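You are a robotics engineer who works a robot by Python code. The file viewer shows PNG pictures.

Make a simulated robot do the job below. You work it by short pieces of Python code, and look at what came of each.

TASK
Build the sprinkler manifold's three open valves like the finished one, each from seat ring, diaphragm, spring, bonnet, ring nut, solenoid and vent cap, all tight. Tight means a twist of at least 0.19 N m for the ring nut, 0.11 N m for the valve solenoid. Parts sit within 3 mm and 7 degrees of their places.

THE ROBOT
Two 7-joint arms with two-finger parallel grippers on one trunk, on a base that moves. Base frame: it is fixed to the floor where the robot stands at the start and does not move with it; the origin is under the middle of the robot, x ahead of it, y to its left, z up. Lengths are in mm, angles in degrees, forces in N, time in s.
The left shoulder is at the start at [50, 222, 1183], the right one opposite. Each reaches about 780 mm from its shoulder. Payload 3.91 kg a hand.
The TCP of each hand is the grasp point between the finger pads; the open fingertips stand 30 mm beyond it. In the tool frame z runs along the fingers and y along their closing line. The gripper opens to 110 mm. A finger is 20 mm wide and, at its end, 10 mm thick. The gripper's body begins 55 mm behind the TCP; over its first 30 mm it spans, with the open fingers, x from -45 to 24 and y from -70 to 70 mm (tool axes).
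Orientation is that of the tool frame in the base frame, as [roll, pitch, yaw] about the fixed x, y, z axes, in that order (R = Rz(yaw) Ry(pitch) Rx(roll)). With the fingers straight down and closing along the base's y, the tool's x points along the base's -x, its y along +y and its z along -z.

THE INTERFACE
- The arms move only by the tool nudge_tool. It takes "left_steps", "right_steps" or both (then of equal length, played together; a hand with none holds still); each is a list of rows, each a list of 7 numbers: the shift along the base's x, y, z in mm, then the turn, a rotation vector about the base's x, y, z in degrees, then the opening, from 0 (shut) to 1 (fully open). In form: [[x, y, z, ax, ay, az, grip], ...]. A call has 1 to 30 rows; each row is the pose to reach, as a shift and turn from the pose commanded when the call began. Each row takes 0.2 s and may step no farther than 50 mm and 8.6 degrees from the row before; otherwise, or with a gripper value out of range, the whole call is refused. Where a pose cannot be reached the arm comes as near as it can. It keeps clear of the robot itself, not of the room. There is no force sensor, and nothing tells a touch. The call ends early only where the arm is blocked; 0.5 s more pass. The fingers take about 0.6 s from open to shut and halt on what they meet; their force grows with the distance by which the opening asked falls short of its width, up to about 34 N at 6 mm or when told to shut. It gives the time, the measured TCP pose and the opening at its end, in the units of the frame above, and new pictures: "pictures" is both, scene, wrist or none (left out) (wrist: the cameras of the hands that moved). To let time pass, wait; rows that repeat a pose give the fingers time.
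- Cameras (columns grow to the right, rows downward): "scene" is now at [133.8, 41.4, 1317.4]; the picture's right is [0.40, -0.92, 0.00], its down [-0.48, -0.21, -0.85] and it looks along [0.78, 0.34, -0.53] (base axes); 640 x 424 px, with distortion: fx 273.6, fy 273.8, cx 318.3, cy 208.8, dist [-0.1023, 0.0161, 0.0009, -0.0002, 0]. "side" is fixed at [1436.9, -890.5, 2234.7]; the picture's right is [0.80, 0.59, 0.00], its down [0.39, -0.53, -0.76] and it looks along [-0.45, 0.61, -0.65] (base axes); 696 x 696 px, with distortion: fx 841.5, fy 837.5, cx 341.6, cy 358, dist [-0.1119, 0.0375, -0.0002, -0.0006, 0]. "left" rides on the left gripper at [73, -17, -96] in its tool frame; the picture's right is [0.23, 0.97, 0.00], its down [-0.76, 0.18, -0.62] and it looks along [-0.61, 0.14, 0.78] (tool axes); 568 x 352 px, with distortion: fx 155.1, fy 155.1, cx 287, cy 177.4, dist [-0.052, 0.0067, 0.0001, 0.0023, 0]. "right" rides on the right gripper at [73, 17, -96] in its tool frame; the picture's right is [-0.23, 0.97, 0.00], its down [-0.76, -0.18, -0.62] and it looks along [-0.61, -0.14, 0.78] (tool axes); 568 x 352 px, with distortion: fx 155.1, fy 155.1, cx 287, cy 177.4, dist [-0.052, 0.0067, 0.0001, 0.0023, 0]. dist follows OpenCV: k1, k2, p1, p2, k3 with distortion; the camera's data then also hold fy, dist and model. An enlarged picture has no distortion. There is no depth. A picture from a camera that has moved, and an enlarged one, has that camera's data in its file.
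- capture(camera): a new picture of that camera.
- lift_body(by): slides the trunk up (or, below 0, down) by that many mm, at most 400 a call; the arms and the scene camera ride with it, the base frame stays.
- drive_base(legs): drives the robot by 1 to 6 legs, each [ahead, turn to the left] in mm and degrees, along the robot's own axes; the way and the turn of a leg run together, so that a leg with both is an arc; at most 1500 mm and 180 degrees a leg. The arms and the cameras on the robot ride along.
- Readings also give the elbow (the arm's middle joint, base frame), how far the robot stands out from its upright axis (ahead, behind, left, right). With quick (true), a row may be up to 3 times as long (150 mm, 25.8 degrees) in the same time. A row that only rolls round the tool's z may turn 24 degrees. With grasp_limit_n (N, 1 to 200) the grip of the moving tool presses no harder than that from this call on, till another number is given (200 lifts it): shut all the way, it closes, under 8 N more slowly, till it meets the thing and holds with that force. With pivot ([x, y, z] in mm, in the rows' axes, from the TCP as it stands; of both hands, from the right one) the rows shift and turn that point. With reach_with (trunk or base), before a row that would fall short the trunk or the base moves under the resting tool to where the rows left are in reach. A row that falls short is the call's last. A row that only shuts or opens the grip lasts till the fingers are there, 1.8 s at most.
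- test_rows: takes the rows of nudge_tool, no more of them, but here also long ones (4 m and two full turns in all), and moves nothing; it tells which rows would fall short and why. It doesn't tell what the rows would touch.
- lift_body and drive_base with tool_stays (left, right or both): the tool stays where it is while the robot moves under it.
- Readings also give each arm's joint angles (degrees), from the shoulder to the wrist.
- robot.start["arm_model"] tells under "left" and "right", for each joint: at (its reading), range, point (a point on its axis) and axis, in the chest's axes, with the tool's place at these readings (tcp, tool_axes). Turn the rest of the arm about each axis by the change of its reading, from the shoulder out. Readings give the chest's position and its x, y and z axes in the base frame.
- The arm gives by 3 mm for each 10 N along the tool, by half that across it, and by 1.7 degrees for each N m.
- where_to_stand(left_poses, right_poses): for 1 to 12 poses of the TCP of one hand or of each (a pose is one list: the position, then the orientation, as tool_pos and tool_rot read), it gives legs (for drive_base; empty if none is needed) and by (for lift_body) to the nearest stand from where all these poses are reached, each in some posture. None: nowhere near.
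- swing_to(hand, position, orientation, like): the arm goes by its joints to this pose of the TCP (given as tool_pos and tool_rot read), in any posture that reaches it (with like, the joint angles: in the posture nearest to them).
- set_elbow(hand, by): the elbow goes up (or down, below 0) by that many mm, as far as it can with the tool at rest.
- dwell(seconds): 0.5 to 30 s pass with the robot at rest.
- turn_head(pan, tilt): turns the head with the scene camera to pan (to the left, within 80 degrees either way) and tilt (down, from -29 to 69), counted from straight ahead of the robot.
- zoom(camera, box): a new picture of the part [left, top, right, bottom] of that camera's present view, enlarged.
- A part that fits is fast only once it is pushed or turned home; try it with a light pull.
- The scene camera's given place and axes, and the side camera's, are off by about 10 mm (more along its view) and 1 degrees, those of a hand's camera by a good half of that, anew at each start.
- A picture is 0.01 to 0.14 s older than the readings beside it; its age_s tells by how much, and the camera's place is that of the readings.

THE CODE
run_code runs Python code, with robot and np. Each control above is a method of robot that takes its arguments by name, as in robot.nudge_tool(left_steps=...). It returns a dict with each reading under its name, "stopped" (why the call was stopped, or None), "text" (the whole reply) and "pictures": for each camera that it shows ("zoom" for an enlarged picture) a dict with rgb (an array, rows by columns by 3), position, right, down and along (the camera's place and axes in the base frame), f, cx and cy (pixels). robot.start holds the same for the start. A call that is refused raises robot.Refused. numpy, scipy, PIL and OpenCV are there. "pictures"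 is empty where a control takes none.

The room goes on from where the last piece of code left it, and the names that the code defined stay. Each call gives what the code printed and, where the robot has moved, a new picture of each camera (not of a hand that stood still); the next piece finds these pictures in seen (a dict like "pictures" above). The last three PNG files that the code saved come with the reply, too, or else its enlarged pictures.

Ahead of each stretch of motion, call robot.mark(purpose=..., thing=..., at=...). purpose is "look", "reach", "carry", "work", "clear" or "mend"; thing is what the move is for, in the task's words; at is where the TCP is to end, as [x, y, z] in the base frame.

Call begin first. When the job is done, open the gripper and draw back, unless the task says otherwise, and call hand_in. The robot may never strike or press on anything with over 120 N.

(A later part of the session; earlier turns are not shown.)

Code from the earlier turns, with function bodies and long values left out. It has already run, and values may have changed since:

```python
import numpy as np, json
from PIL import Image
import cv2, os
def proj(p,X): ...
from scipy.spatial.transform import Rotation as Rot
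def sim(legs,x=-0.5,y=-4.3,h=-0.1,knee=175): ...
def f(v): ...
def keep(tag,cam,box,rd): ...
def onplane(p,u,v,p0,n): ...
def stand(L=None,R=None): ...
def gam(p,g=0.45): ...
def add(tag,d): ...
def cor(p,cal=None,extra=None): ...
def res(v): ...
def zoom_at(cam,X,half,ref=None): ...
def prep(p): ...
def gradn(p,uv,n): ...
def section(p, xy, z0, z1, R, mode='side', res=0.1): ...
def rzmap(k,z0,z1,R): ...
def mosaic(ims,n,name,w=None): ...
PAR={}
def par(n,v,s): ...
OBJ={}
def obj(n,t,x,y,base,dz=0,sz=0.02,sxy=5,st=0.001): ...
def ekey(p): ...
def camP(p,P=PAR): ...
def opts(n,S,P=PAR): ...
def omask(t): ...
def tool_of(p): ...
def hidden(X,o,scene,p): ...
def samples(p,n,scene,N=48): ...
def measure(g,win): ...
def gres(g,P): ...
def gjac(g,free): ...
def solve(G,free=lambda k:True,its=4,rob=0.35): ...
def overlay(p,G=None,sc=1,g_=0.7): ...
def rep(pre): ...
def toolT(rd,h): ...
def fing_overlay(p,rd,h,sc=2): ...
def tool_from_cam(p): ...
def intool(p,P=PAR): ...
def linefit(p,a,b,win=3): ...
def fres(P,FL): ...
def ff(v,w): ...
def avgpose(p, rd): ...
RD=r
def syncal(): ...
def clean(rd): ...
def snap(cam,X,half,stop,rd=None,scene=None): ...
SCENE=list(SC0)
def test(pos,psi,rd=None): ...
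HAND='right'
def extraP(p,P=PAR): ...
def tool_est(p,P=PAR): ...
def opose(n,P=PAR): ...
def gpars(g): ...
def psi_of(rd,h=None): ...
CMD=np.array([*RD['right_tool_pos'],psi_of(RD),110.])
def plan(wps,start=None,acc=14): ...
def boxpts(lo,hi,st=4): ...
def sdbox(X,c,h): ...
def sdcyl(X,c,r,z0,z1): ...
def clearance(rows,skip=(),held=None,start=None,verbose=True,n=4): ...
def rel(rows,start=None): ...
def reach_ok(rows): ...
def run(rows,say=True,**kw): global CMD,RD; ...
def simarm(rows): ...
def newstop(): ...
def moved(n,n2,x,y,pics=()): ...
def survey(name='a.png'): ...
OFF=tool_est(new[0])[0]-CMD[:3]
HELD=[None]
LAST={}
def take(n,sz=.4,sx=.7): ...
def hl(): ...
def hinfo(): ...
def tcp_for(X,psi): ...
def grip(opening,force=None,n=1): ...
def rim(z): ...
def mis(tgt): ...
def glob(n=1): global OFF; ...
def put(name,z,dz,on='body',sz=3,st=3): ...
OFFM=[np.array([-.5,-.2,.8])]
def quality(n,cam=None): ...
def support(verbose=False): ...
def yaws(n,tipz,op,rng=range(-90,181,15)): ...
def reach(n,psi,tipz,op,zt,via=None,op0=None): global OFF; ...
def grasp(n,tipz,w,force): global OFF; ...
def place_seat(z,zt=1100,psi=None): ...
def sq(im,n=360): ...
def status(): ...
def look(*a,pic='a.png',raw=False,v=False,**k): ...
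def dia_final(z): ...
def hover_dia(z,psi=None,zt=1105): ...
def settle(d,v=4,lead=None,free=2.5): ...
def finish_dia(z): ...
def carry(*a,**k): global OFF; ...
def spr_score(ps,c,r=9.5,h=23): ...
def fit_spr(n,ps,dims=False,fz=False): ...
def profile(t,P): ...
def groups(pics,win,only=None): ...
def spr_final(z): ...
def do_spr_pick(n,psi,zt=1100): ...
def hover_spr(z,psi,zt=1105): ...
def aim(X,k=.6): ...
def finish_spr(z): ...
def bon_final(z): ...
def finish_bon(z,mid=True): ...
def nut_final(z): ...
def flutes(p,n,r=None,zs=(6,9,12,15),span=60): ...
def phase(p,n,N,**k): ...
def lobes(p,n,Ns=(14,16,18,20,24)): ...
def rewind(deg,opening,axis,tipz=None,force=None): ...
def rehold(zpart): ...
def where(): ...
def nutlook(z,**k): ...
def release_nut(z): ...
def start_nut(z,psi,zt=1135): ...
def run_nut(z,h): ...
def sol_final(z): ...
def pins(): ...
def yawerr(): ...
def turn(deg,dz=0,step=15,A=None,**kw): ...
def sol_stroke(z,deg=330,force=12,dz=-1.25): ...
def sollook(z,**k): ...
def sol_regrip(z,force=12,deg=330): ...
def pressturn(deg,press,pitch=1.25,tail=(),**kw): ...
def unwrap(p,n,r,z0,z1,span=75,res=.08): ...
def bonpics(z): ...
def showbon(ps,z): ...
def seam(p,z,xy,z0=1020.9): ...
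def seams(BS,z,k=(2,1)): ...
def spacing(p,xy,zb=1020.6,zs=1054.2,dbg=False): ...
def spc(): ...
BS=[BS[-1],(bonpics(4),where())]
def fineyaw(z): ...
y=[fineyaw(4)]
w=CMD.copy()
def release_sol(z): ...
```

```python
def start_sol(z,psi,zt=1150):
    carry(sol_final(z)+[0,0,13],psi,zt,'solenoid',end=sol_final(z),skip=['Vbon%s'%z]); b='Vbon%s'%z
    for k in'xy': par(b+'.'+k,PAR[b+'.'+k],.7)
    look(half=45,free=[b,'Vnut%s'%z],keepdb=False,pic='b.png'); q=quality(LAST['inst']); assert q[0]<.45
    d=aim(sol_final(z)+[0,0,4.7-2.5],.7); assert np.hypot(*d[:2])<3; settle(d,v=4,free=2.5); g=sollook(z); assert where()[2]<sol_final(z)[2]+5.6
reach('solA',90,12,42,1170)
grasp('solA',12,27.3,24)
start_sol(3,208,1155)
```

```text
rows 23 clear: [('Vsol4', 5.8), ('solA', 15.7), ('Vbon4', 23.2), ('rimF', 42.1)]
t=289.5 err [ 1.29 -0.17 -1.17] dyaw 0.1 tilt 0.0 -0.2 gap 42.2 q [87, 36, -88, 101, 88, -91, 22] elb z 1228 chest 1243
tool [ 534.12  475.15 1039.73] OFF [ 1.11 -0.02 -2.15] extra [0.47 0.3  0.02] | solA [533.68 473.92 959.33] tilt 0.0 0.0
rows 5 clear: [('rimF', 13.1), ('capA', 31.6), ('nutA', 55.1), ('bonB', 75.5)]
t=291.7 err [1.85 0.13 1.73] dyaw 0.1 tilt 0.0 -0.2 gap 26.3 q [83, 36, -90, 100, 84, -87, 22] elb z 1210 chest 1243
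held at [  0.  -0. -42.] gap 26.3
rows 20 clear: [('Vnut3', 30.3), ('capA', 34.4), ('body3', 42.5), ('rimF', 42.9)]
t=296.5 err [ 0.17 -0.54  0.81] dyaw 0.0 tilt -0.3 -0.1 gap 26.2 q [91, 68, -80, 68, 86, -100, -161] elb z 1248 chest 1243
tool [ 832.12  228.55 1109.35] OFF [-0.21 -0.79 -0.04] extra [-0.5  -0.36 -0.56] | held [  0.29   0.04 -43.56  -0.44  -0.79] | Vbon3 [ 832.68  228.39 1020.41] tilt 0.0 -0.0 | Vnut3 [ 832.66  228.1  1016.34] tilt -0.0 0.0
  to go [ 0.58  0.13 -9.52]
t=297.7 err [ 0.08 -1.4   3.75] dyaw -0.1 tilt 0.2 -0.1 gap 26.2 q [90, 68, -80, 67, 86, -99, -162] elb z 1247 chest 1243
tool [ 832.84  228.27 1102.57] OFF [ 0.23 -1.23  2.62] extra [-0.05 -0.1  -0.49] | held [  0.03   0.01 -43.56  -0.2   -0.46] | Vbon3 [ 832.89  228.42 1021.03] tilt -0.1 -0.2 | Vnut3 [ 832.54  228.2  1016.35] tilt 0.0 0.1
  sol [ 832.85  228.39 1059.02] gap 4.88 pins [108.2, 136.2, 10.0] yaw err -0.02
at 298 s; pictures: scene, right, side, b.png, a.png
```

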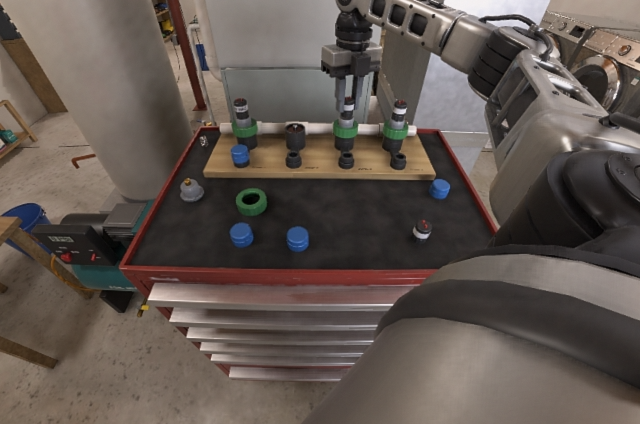

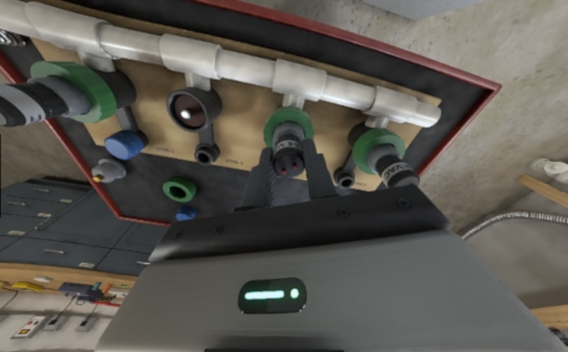

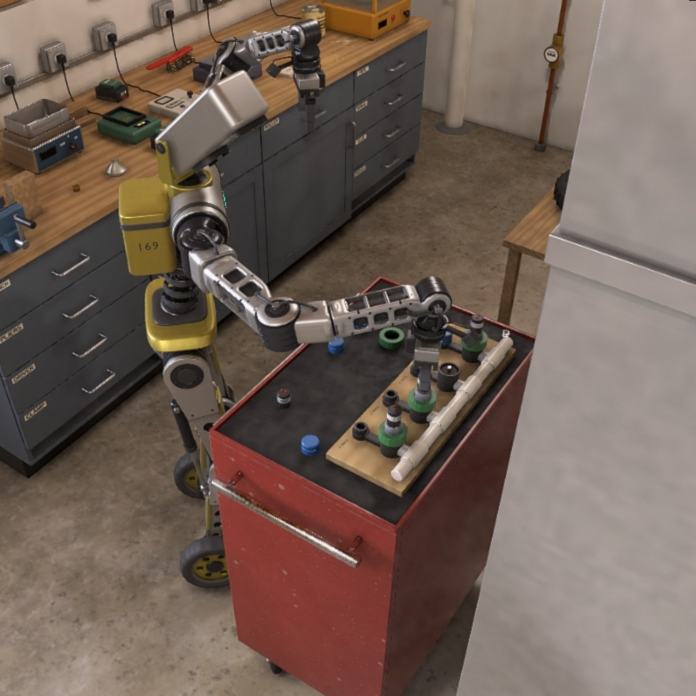

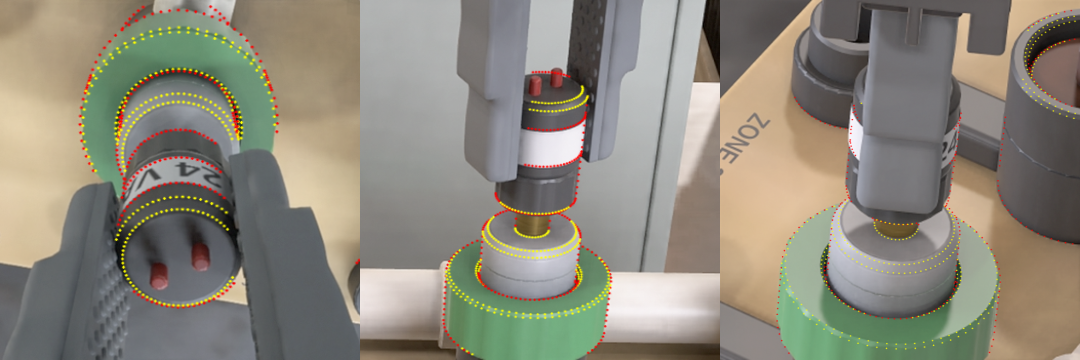

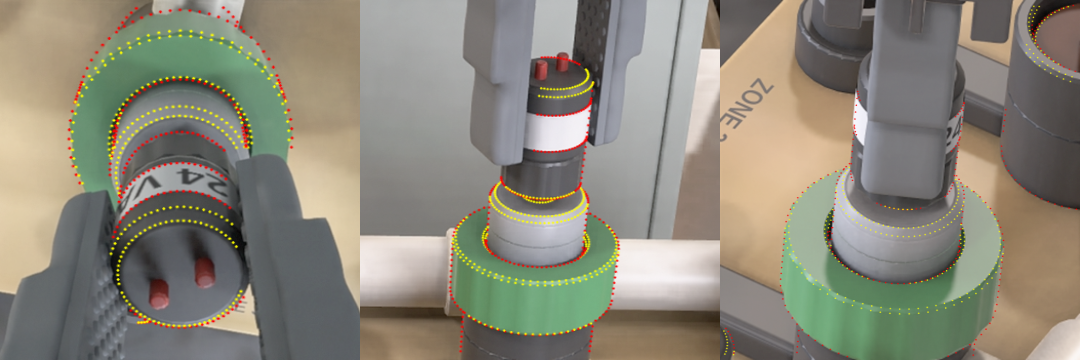

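```python
def spc():
    st=LAST['ps'][0]['stop']; c=where(); o=[spacing(snap(cam,c+[0,0,2],24,st),c,zs=c[2]) for cam in('scene','side')]; print('  label over seam',[None if v is None else (float(v[0]),v[1]) for v in o]); v=[a for a in o if a]
    return np.average([a[0] for a in v],weights=[a[1] for a in v]) if v else None
def stroke(deg,p0,p1,p2,pitch=1.4,step=18.5,**kw):
    """clockwise stroke; the push goes from p0 (as it stands) to p1 and ends at p2 (mm of give)"""
    n=int(np.ceil(deg/step)); A=np.arange(1,n+1)/n*deg; w=CMD.copy(); l=hl()*[1,1,0]; Rz=lambda a:Rot.from_euler('z',a,degrees=True).as_matrix()
    m=min(5,n//2); pr=np.interp(np.arange(1,n+1),[0,m,n-min(m,4),n],[p0,p1,p1,p2])
    return run([w+[*((Rz(w[3])-Rz(w[3]-a))@l-[0,0,pitch*a/360+p-p0]),-a,0] for a,p in zip(A,pr)],**kw)
s0=spc(); robot.mark(purpose='work',thing='solenoid',at=[float(v) for v in sol_final(3)+[0,0,43.5]])
stroke(328,2,5,2); sollook(3); s1=spc(); print('advance',s0-s1)
```

```text
label over seam [(33.28, 40), None]
t=301.7 err [ 0.2  -1.31  2.52] dyaw 0.2 tilt -0.2 -0.2 gap 26.2 q [89, 68, -78, 68, 86, -100, 166] elb z 1245 chest 1243
tool [ 832.01  228.35 1101.04] OFF [-0.59 -1.16  2.36] extra [-0.86 -0.11 -0.25] | held [ -0.01   0.01 -43.57  -0.18  -0.33] | Vbon3 [ 832.34  228.29 1021.17] tilt -0.1 -0.4 | Vnut3 [ 832.54  228.16 1016.36] tilt 0.0 0.0
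  sol [ 832.17  228.4  1057.47] gap 3.20 pins [105.4, 165.6, 9.8] yaw err 0.18
  label over seam [(31.84, 20), (31.78, 23)]
advance 1.472093023255816
at 302 s; pictures: scene, right, side, a.png
```

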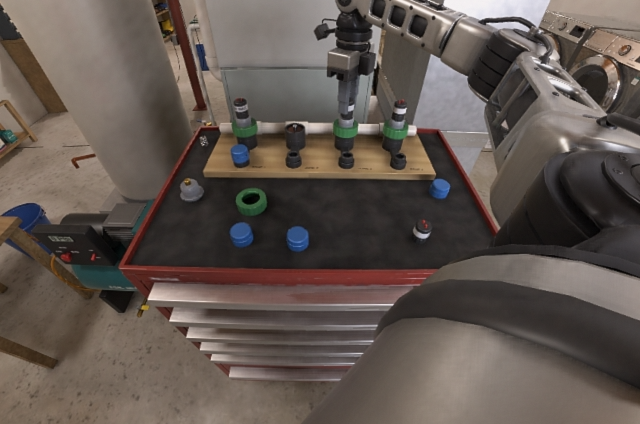

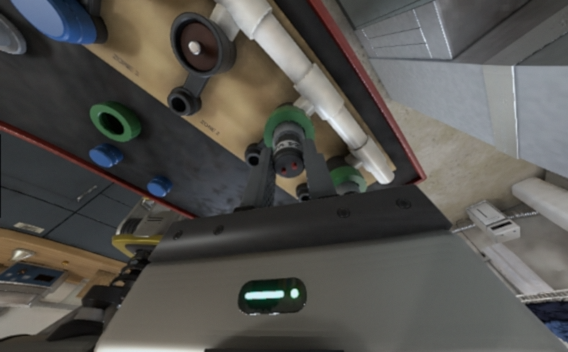

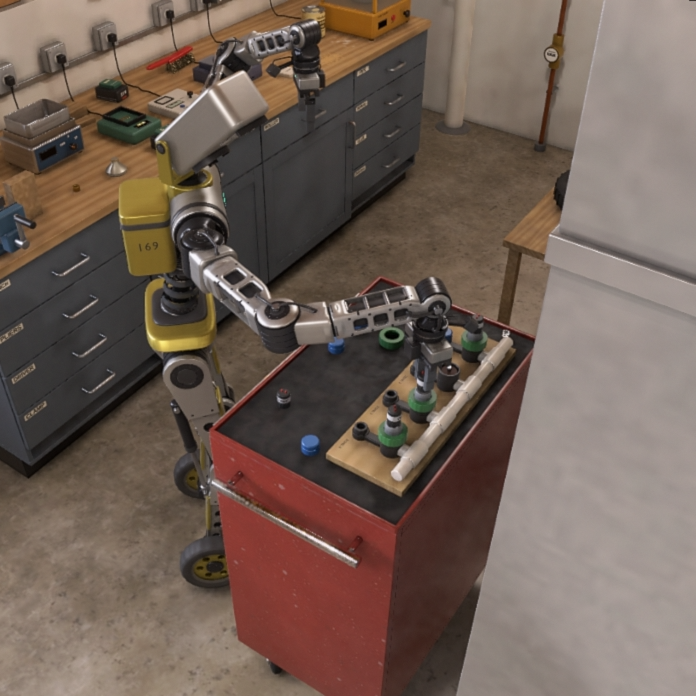

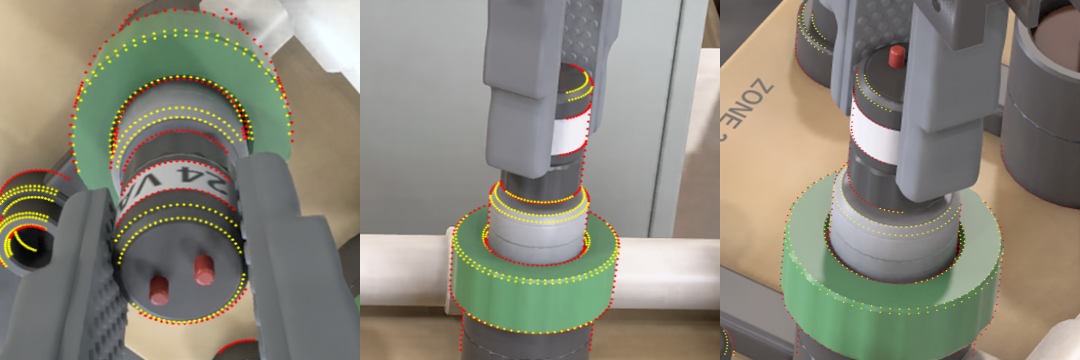

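```python
def sol_regrip(z,force=12,deg=330,tip=13):
    c=where(); ax=(c+opose('Vnut%s'%z)[0]+opose('body%s'%z)[0])/3; rewind(deg,38,ax,tipz=c[2]+tip,force=force); rehold(c[2])
def run_sol(z,s1):
    for i in range(2):
        sol_regrip(z,24,328); stroke(328,0,5,1.5,1.5); sollook(z); s2=spc(); print('advance',s1-s2); assert 1.0<s1-s2<1.75; s1=s2
    return s1
s3=run_sol(3,s1)
```

```text
t=302.2 err [ 0.2  -1.71  1.72] dyaw 0.2 tilt -0.1 -0.2 gap 38.5 q [89, 68, -78, 68, 86, -100, 166] elb z 1245 chest 1243
t=306.4 err [ 0.19 -1.22  0.21] dyaw -0.2 tilt -0.1 0.2 gap 26.3 q [89, 68, -79, 67, 86, -100, -161] elb z 1244 chest 1243
t=310.4 err [ 1.59 -0.42  2.78] dyaw 0.2 tilt -0.1 0.0 gap 26.3 q [88, 68, -76, 68, 85, -100, 166] elb z 1242 chest 1243
tool [ 832.2   228.55 1100.18] OFF [ 0.29 -0.66  2.26] extra [-0.91 -0.27  0.12] | held [ -0.34  -0.21 -43.79  -0.02  -0.06] | Vbon3 [ 832.39  228.76 1021.18] tilt -0.1 -0.4 | Vnut3 [ 832.54  228.2  1016.35] tilt 0.0 0.0
  sol [ 832.24  228.82 1056.39] gap 2.11 pins [138.2, 18.4, 9.8] yaw err 0.20
  label over seam [(30.63, 19), (30.58, 23)]
advance 1.205287929125138
t=311.0 err [ 0.39 -0.32  0.48] dyaw 0.2 tilt -0.1 0.2 gap 38.0 q [87, 68, -76, 68, 85, -100, 166] elb z 1242 chest 1243
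t=315.4 err [ 2.37 -1.67  0.79] dyaw -0.1 tilt 0.0 0.1 gap 26.5 q [90, 68, -81, 67, 86, -99, -162] elb z 1249 chest 1243
t=319.4 err [-0.33  0.73  2.85] dyaw 0.1 tilt 0.0 -0.1 gap 26.5 q [89, 68, -78, 68, 85, -100, 167] elb z 1242 chest 1243
tool [ 831.86  228.91 1099.56] OFF [-0.08 -0.46  2.71] extra [ 0.12 -0.63 -0.02] | held [  0.08  -0.06 -44.58  -0.09  -0.13] | Vbon3 [ 832.17  228.83 1021.  ] tilt -0.1 -0.2 | Vnut3 [ 832.48  228.28 1016.27] tilt -0.0 0.0
  sol [ 831.83  228.85 1054.98] gap 0.88 pins [170.2, 50.3, 9.9] yaw err 0.09
  label over seam [(29.34, 20), (29.31, 24)]
advance 1.27898268398269
at 319 s; pictures: scene, side, a.png
```

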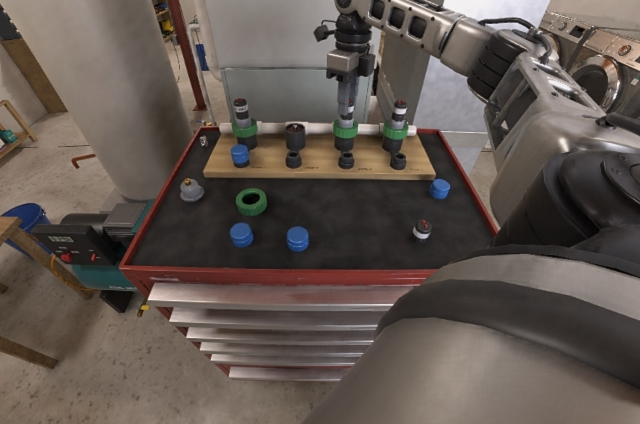

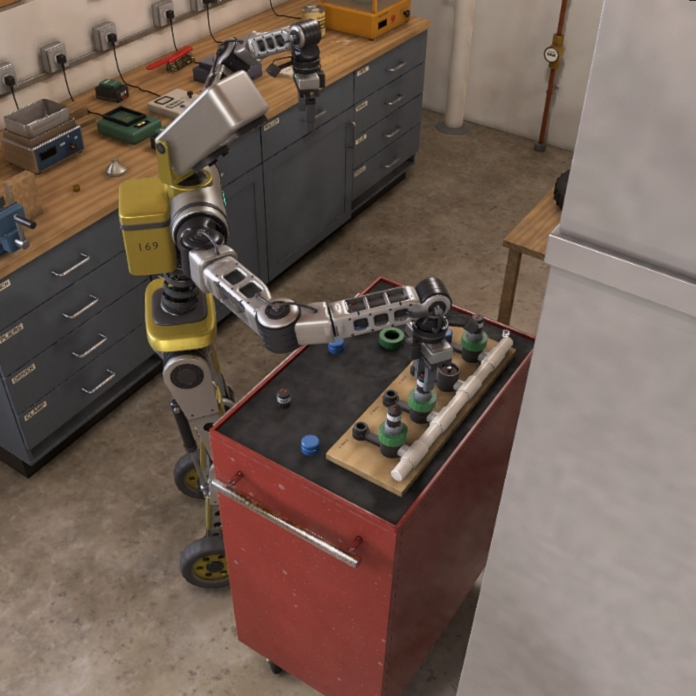

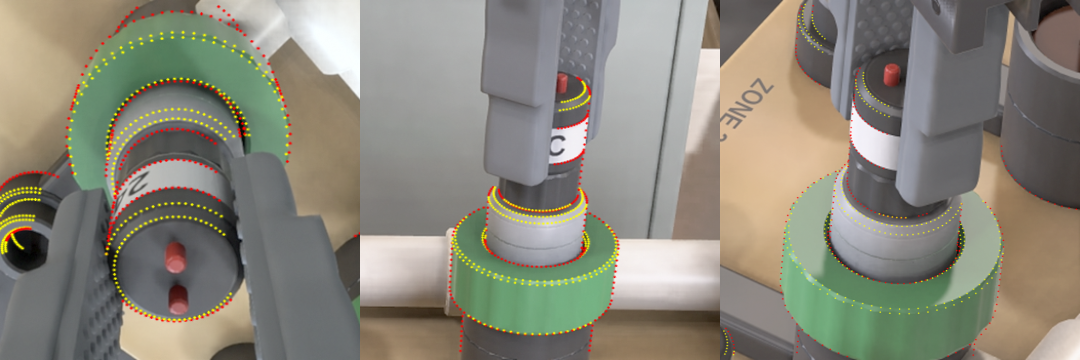

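```python
def tighten_sol(z,s):
    left=max((s-28.62)*240,0); tot=left+45; sol_regrip(z,34,328,tip=12); w=CMD.copy(); n=int(np.ceil((tot-22-14)/15))
    A=[0,6,14,22]+list(np.linspace(22,tot-14,n+1)[1:])+[tot-6,tot]; Pz=[3,7,11,15.5]+[15.5]*(n+2)
    run([w+[0,0,-p-min(a,left)/240,-a,0] for a,p in zip(A,Pz)]); sollook(z); s=spc(); y=[fineyaw(z)]
    if s>28.8: return
    w=CMD.copy(); run([w+[0,0,0,1.5,0]]); y.append(fineyaw(z))
    w=CMD.copy(); run([w+[0,0,0,-2,0],w+[0,0,0,-4,0]]); y.append(fineyaw(z)); print('torque at rest about %.2f'%(((y[0]+y[2])/2-y[1])/2/1.7))
tighten_sol(3,s3)
```

```text
t=320.1 err [0.37 0.63 0.65] dyaw -0.2 tilt 0.0 -0.1 gap 37.3 q [88, 68, -78, 68, 86, -99, 167] elb z 1240 chest 1243
t=324.0 err [-0.27  0.1   1.3 ] dyaw 0.1 tilt -0.1 0.2 gap 26.3 q [89, 68, -80, 68, 86, -99, -161] elb z 1246 chest 1243
t=328.0 err [ 1.73 -1.8  16.1 ] dyaw 0.3 tilt -0.3 0.8 gap 26.2 q [89, 69, -80, 68, 86, -98, 52] elb z 1245 chest 1243
tool [ 831.77  228.   1096.99] OFF [ 0.  -1.4 15.9] extra [-0.23  0.53 -0.04] | held [ -0.54  -0.1  -42.53  -0.15   0.34] | Vbon3 [ 832.31  228.05 1020.72] tilt 0.1 -0.0 | Vnut3 [ 832.54  228.26 1016.4 ] tilt 0.0 0.0
  sol [ 831.83  228.09 1054.46] gap 0.64 pins [20.7, 15.1, 9.8] yaw err 0.33
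  label over seam [(28.73, 51), (28.49, 24)]
  fine yaw err 0.31 (+-0.03, 6 pictures)
t=328.4 err [ 1.73 -1.7  16.  ] dyaw -0.5 tilt -0.3 0.7 gap 26.2 q [89, 69, -80, 68, 86, -98, 51] elb z 1246 chest 1242
  fine yaw err -0.45 (+-0.03, 6 pictures)
t=329.1 err [ 1.83 -1.7  16.  ] dyaw 0.4 tilt -0.3 0.6 gap 26.2 q [89, 69, -80, 68, 86, -98, 54] elb z 1242 chest 1242
  fine yaw err 0.49 (+-0.03, 6 pictures)
torque at rest about 0.25
at 329 s; pictures: scene, right, side, a.png
```

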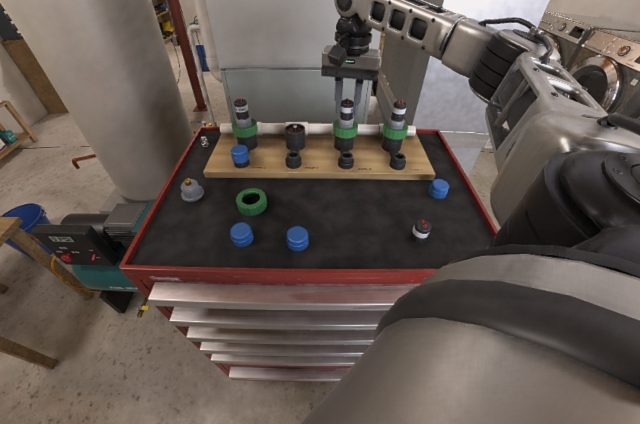

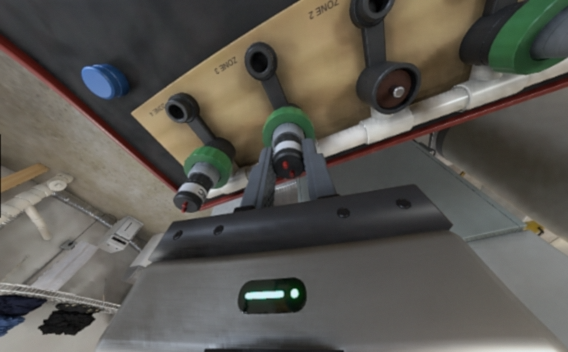

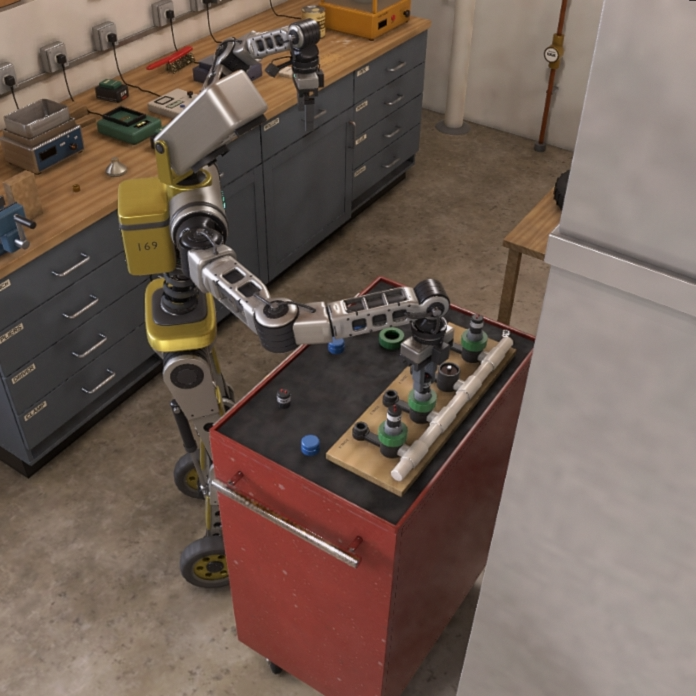

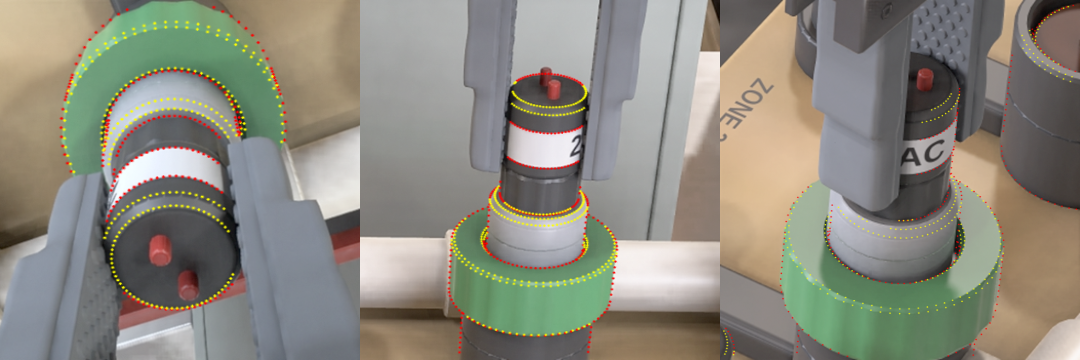

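```python
release_sol(3); glob(1); support()
def cap_final(z): return opose('vent%s'%z)[0]+[0,0,PAR['cap0.z']]
def hover_cap(z,psi,zt=1080,via=None):
    carry(cap_final(z)+[0,0,12+3],psi,zt,'vent cap',end=cap_final(z),via=via); look(X=cap_final(z)+[0,0,15],half=42,v=True); q=quality(LAST['inst']); assert q[0]<.45; return mis(cap_final(z))
reach('capB',3,7,52,1165,via=(700,270))
grasp('capB',7,37,34)
hover_cap(3,3)
```

```text
t=330.8 err [ 0.6 -0.5  1.3] dyaw 0.2 tilt -0.1 -0.2 gap 42.6 q [89, 68, -80, 67, 86, -99, 54] elb z 1245 chest 1244
tool [ 833.71  227.22 1096.69] OFF [ 0.51 -0.88  0.79] extra [-0.03 -0.34  0.4 ] | Vsol3 [ 832.53  228.27 1054.5 ] tilt 0.0 -0.2 | Vbon3 [ 832.3   228.25 1021.12] tilt 0.0 -0.1 | Vnut3 [ 832.61  228.24 1016.38] tilt 0.0 -0.0
label over seam [(np.float64(28.8), 51), (np.float64(28.61), 35)] yaw err 0.22
right. {'0': -0.84, '1': 3.33, '2': -2.36, '3': -0.18, '4': -0.29, '5': 0.04}
doubtful {} unseen []
rows 15 clear: [('Vsol3', 6.6), ('capB', 11.7), ('Vbon3', 21.8), ('table', 35.1)]
t=334.5 err [0.43 0.68 0.67] dyaw 0.0 tilt 0.1 -0.1 gap 52.2 q [79, 68, -84, 130, 84, -89, 106] elb z 1222 chest 1244
tool [ 546.29  314.57 1024.85] OFF [0.52 0.14 0.42] extra [ 0.28 -0.87  0.35] | capB [546.62 313.5  959.31] tilt 0.0 0.0
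rows 4 clear: [('rimF', 39.9), ('capA', 40.0), ('nutA', 70.7), ('board', 152.9)]
t=336.7 err [ 1.28 -0.02  0.95] dyaw 0.1 tilt 0.0 0.0 gap 36.3 q [76, 68, -86, 129, 80, -86, 106] elb z 1210 chest 1244
held at [  0.  -0. -37.] gap 36.3
rows 10 clear: [('vent3', 5.5), ('Vsol3', 16.8), ('Vnut3', 25.9), ('board', 28.8)]
t=339.5 err [ 0.67  0.69 -0.3 ] dyaw 0.2 tilt 0.2 0.0 gap 36.3 q [82, 79, -82, 92, 88, -90, 58] elb z 1233 chest 1244
tool [ 758.55  226.7  1042.87] OFF [ 0.71  1.19 -0.42] extra [ 0.51  0.27 -0.25] | held [ -0.42   0.09 -37.57   0.26   0.03]
  fit ri/body3:0.12(12) ri/vent3:0.30(45) ri/hcap15s:0.28(56) sc/vent3:0.19(76) sc/body4:0.29(20) sc/Vnut3:0.35(29) sc/Vnut4:0.37(9) sc/hcap15s:0.24(48) si/vent2:0.21(10) si/vent3:0.34(45) si/Vnut3:0.32(32) si/Vsol4:0.28(65) si/hcap15s:0.25(22)
  to go [  0.36  -1.73 -14.1 ]
at 340 s; pictures: scene, right, side, b.png, a.png
```

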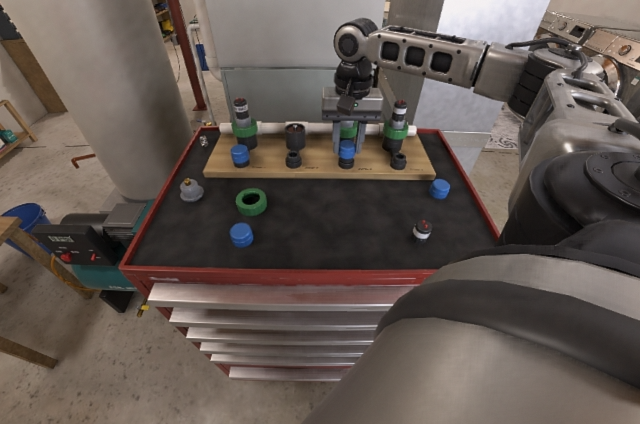

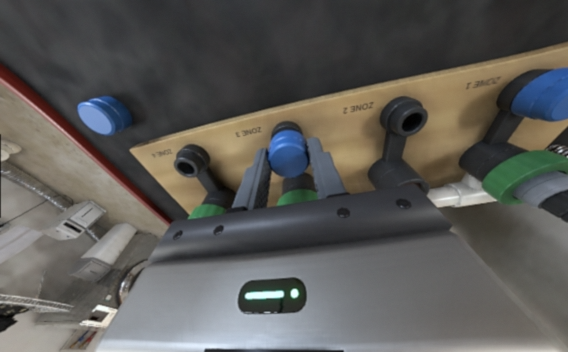

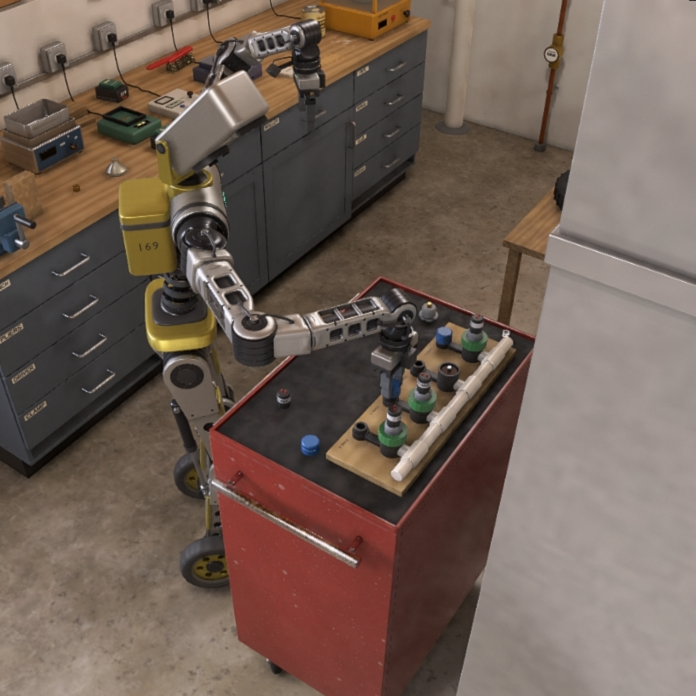

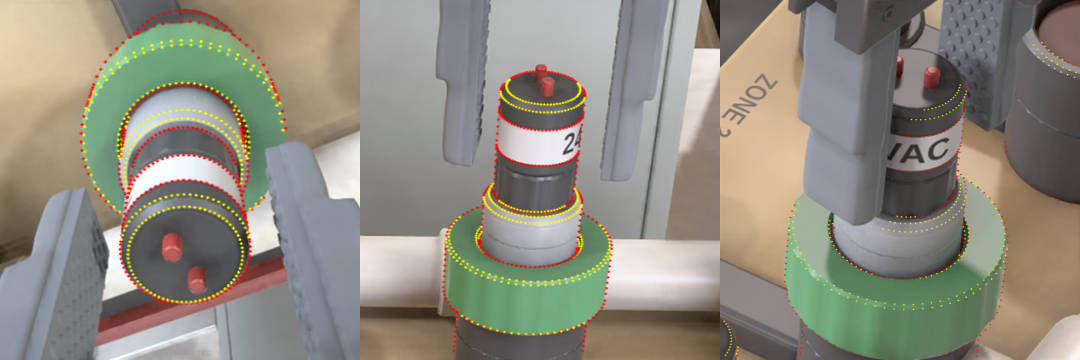

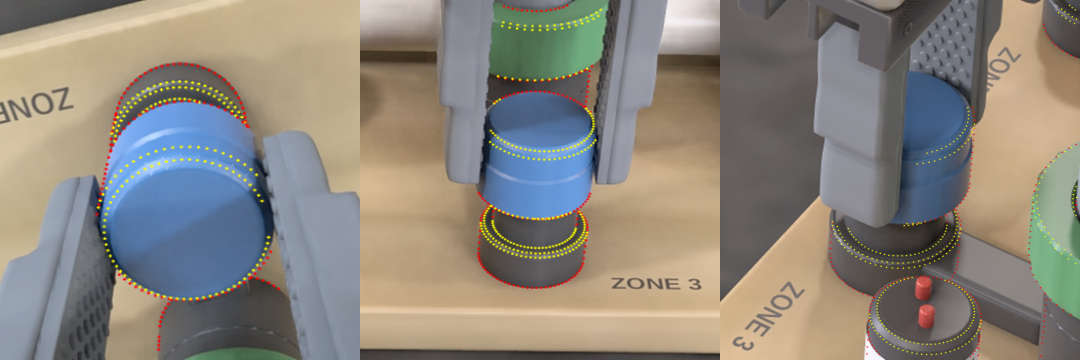

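```python
def refit_vent(z):
    n='vent%s'%z; c=opose(n)[0]; m=n+'b'
    if m not in OBJ: obj(m,'vent',c[0],c[1],'board',sxy=.8); SCENE[SCENE.index(n)]=m
    look(X=cap_final(z)+[0,0,15],half=42,v=True,free=[m],keepdb=False,pic=None); print('was',c)
def cap_final(z): return opose('vent%sb'%z if 'vent%sb'%z in OBJ else 'vent%s'%z)[0]+[0,0,PAR['cap0.z']]
def caplook(z,**k): look(X=cap_final(z)+[0,0,12],half=42,keepdb=False,**k); return mis(cap_final(z))
refit_vent(3)
d=aim(cap_final(3)-[0,0,.5],.7); settle(d,v=3.5,free=2); caplook(3)
```

```text
tool [ 758.15  226.74 1042.78] OFF [ 0.31  1.23 -0.52] extra [ 0.14  0.32 -0.33] | held [ -0.23   0.07 -37.71   0.31  -0.29] | vent3b [757.75 225.04 977.08] tilt 0.0 0.0
  fit ri/body3:0.33(12) ri/vent3b:0.19(47) ri/hcap15s:0.26(57) sc/vent3b:0.18(76) sc/body4:0.32(20) sc/Vnut3:0.15(28) sc/Vnut4:0.34(9) sc/hcap15s:0.23(49) si/vent2:0.21(10) si/vent3b:0.21(51) si/Vnut3:0.32(32) si/Vsol4:0.28(65) si/hcap15s:0.25(26)
was [758.51 224.93 977.08]
  to go [ -0.19  -1.66 -14.37]
t=340.9 err [ 0.97 -0.5   0.9 ] dyaw 0.1 tilt 0.0 0.0 gap 36.3 q [80, 79, -83, 92, 88, -88, 58] elb z 1231 chest 1244
tool [ 758.47  224.32 1028.89] OFF [ 0.94 -0.08  0.09] extra [-0.1   0.52 -0.02] | held [ -0.35   0.07 -37.54   0.44  -0.01]
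  to go [-0.38  0.67 -0.15]
at 341 s; pictures: scene, right, side, a.png
```

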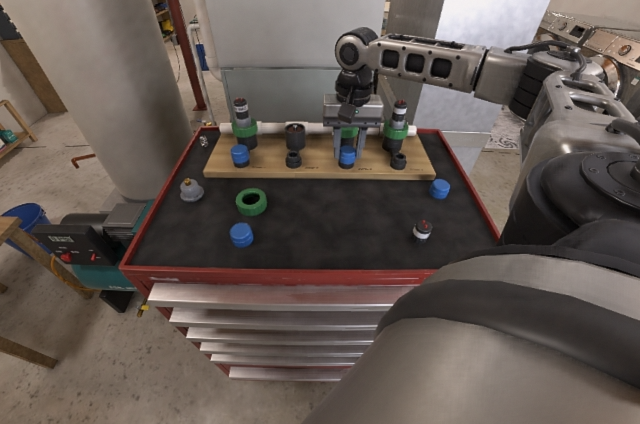

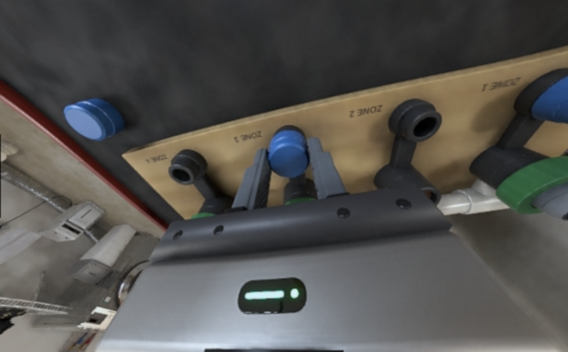

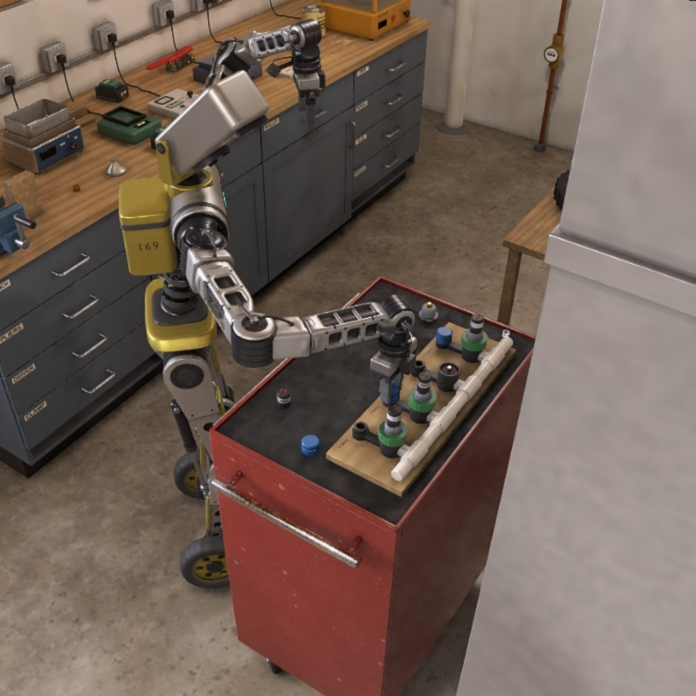

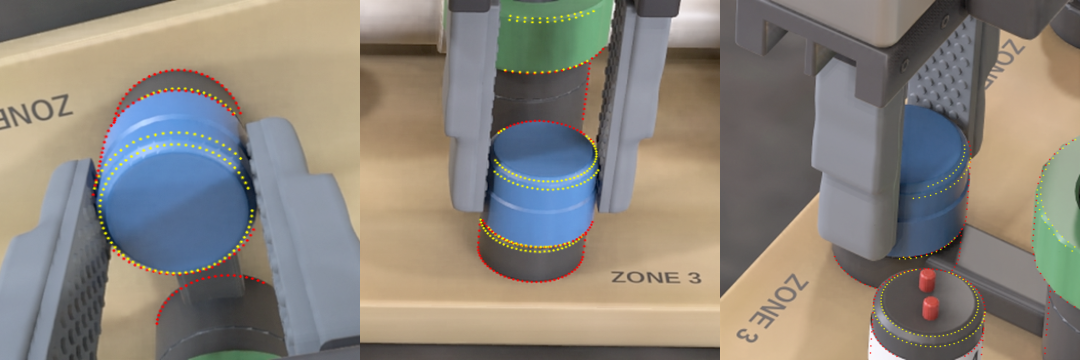

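```python
robot.mark(purpose='work',thing='vent cap',at=[float(v) for v in CMD[:3]+OFF])
w=CMD.copy(); run([w+[-.2,.3,-dz,0,0] for dz in(3,6.5,9.5)]); caplook(3,pic='b.png')
w=CMD.copy(); run([w+[0,0,dz,0,0] for dz in(5,9,11.5)]); caplook(3)
```

```text
t=341.7 err [ 0.67 -0.5  10.3 ] dyaw -0.1 tilt -0.1 0.6 gap 36.3 q [80, 79, -83, 93, 88, -87, 58] elb z 1232 chest 1243
tool [ 757.87  224.64 1028.81] OFF [ 0.54 -0.06  9.51] extra [ 0.33 -0.07  0.08] | held [ -0.23  -0.03 -37.66   0.53  -0.35]
  to go [-0.27  0.34  0.05]
t=342.5 err [ 1.77  1.1  -0.7 ] dyaw -0.1 tilt 0.1 0.2 gap 36.3 q [80, 79, -82, 93, 88, -88, 58] elb z 1234 chest 1241
tool [ 757.86  225.3  1029.21] OFF [ 0.53  0.6  -1.59] extra [-0.31 -0.38 -0.25] | held [ -0.26  -0.07 -37.86   0.49   0.16]
  to go [ 0.05 -0.13 -0.14]
at 343 s; pictures: scene, side, b.png, a.png
```

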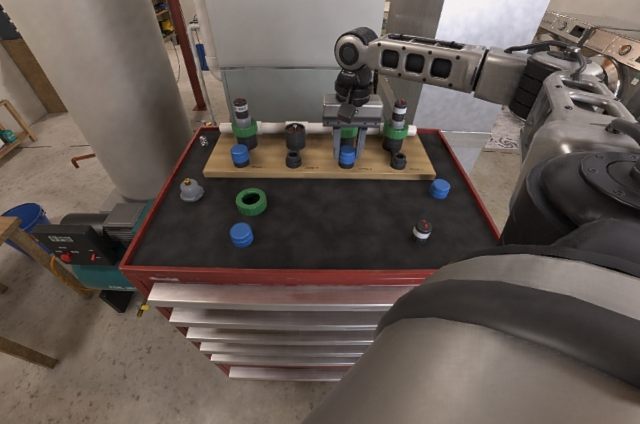

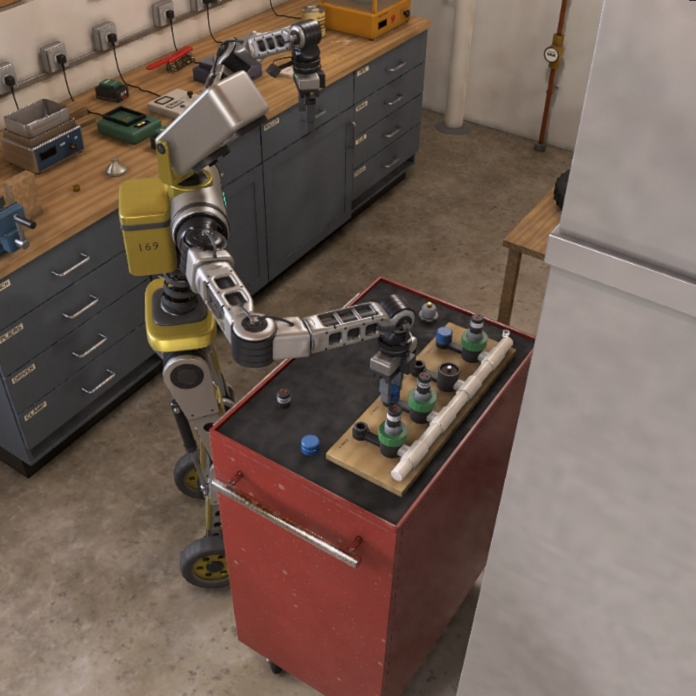

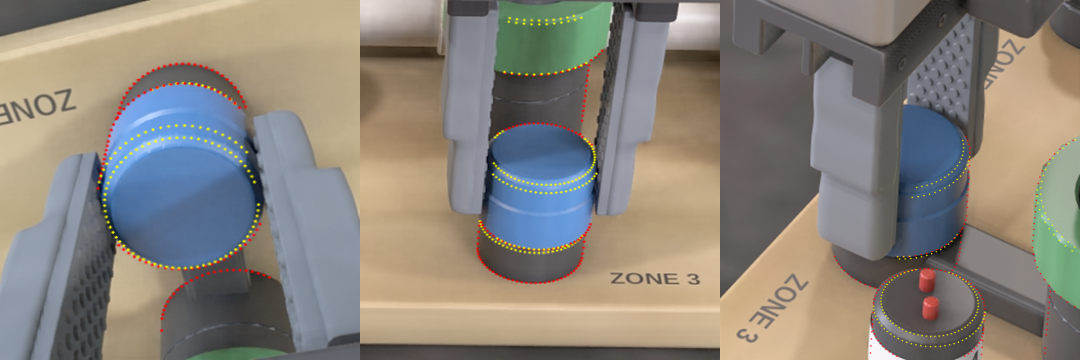

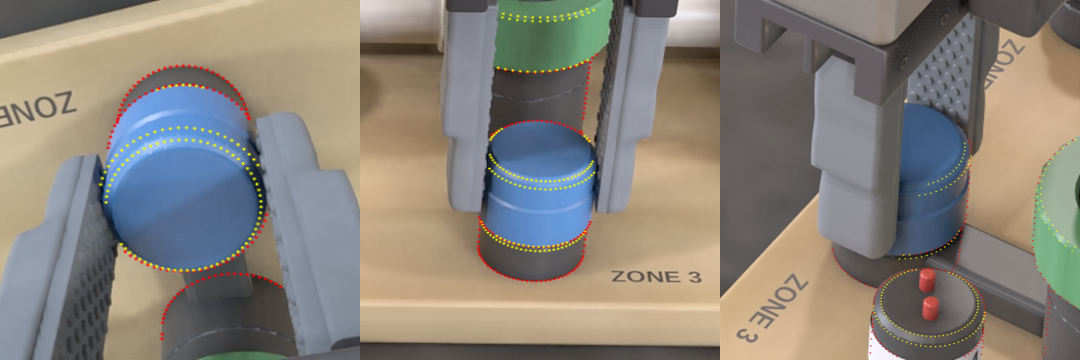

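```python
def release_cap(z):
    c=where(); robot.mark(purpose='clear',thing='vent cap',at=[float(v) for v in CMD[:3]+OFF]); grip(50); n='Vcap%s'%z; obj(n,'cap',c[0],c[1],'board',c[2]-PAR['board'],1,.8,1.5); SCENE.append(n); HELD[0]=None
    look(X=cap_final(z)+[0,0,12],half=42,free=[n],keepdb=False,pic='b.png',wins=((1.5,.8),(.8,.3))); print('should be',cap_final(z))
def push_cap(z):
    refit_vent(z); d=aim(cap_final(z),.7); assert np.hypot(*d[:2])<3.5; e=CMD[:3]+d
    w=CMD.copy(); R_=[[*(w[:2]+d[:2]*f),w[2]-dz,w[3],w[4]] for f,dz in((.6,.6),(1,1.4))]+[[e[0],e[1],zz,w[3],w[4]] for zz in np.linspace(w[2]-1.4,e[2]-1,5)[1:]]
    run(R_); d=caplook(z); assert np.hypot(*d[:2])<1.3 and d[2]>-8
    robot.mark(purpose='work',thing='vent cap',at=[float(v) for v in cap_final(z)-[0,0,hl()[2]]])
    w=CMD.copy(); run([w+[0,0,-dz,0,0] for dz in(3,6,8.5)]); d=caplook(z); assert d[2]>-.6
    up=OFF[2]-OFFM[0][2]+2.3; w=CMD.copy(); run([w+[0,0,up*f,0,0] for f in(.45,.8,1)]); d=caplook(z); return d
release_cap(3); support()
reach('capA',3,7,52,1075,via=(690,270))
grasp('capA',7,36.6,34)
hover_cap(4,3,via=(680,190))
push_cap(4)
```

```text
t=343.1 err [0.67 0.1  0.  ] dyaw -0.1 tilt 0.1 0.2 gap 50.4 q [80, 79, -82, 93, 88, -88, 58] elb z 1233 chest 1241
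tool [ 757.62  224.81 1031.75] OFF [0.29 0.11 0.96] extra [ 0.61 -0.17  0.65] | Vcap3 [757.45 225.02 991.25] tilt -0.1 1.6
should be [757.75 225.04 991.2 ]
doubtful {} unseen []
rows 10 clear: [('Vcap3', 5.5), ('capA', 11.6), ('vent3b', 16.7), ('Vsol3', 18.5)]
t=345.8 err [-0.37  0.34  2.19] dyaw -0.1 tilt 0.2 0.0 gap 51.0 q [82, 48, -85, 112, 84, -91, 108] elb z 1213 chest 1241
tool [ 547.7   413.91 1024.92] OFF [-0.78 -0.35  0.71] extra [-0.18 -0.61 -0.27] | capA [549.19 413.74 959.31] tilt 0.0 0.0
rows 4 clear: [('nutA', 47.8), ('rimF', 48.2), ('rimL', 139.2), ('board', 145.6)]
t=347.6 err [-0.86 -0.07  0.72] dyaw -0.1 tilt 0.1 0.0 gap 36.1 q [78, 48, -87, 111, 81, -88, 108] elb z 1202 chest 1241
held at [ -0.   0. -37.] gap 36.1
rows 13 clear: [('vent4', 5.6), ('Vsol4', 16.1), ('Vnut4', 25.2), ('board', 28.5)]
t=351.0 err [-0.43  1.44  1.75] dyaw -0.1 tilt 0.2 0.0 gap 36.1 q [76, 96, -79, 94, 91, -87, 43] elb z 1249 chest 1241
tool [ 764.4   108.5  1044.01] OFF [0.58 0.84 0.96] extra [ 0.68 -0.58  0.17] | held [ -0.06  -0.06 -37.45   0.2    0.4 ]
  fit ri/body4:0.16(9) ri/vent4:0.30(41) ri/hcap16s:0.28(46) sc/body4:0.17(23) sc/vent4:0.26(82) sc/Vnut4:0.26(40) sc/hcap16s:0.17(40) si/vent4:0.33(40) si/Vnut4:0.33(30) si/hcap16s:0.28(24)
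  to go [ -0.26  -1.15 -15.37]
tool [ 764.15  108.45 1043.86] OFF [0.33 0.79 0.81] extra [ 0.44 -0.63  0.04] | held [  0.03  -0.03 -37.59   0.21   0.35] | vent4b [762.97 107.27 977.08] tilt 0.0 0.0
  fit ri/body4:0.22(9) ri/vent4b:0.31(48) ri/hcap16s:0.28(47) sc/capC:0.17(8) sc/body4:0.23(23) sc/vent4b:0.20(83) sc/Vnut4:0.20(38) sc/hcap16s:0.18(42) si/vent4b:0.21(52) si/Vnut4:0.33(30) si/hcap16s:0.24(25)
was [764.07 107.15 977.08]
  to go [ -1.19  -1.   -15.07]
t=352.4 err [-0.76 -0.65  2.52] dyaw -0.1 tilt 0.1 0.0 gap 36.1 q [74, 96, -80, 95, 91, -84, 43] elb z 1252 chest 1241
tool [ 762.    106.82 1029.01] OFF [-0.66 -0.23  1.83] extra [-0.07  0.11 -0.22] | held [ -0.04   0.11 -37.6   -0.73   0.18]
  to go [ 1.01  0.44 -0.21]
t=353.2 err [ 0.54 -0.45 10.82] dyaw -0.1 tilt 0.1 0.3 gap 36.1 q [74, 96, -80, 94, 91, -84, 43] elb z 1249 chest 1242
tool [ 762.61  107.2  1029.05] OFF [-0.05  0.15 10.38] extra [-0.14  0.1  -0.21] | held [ -0.     0.08 -37.68  -0.7    0.6 ]
  to go [ 0.18  0.02 -0.17]
t=354.1 err [ 0.74 -0.45 -1.71] dyaw -0.1 tilt 0.1 0.1 gap 36.1 q [74, 96, -80, 95, 91, -84, 44] elb z 1249 chest 1244
tool [ 762.77  107.21 1029.09] OFF [ 0.11  0.16 -2.12] extra [-0.29 -0.24 -0.24] | held [  0.03   0.05 -37.68  -0.81   0.77]
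  to go [ 0.13  0.07 -0.21]
at 354 s; pictures: scene, right, side, b.png, a.png
```

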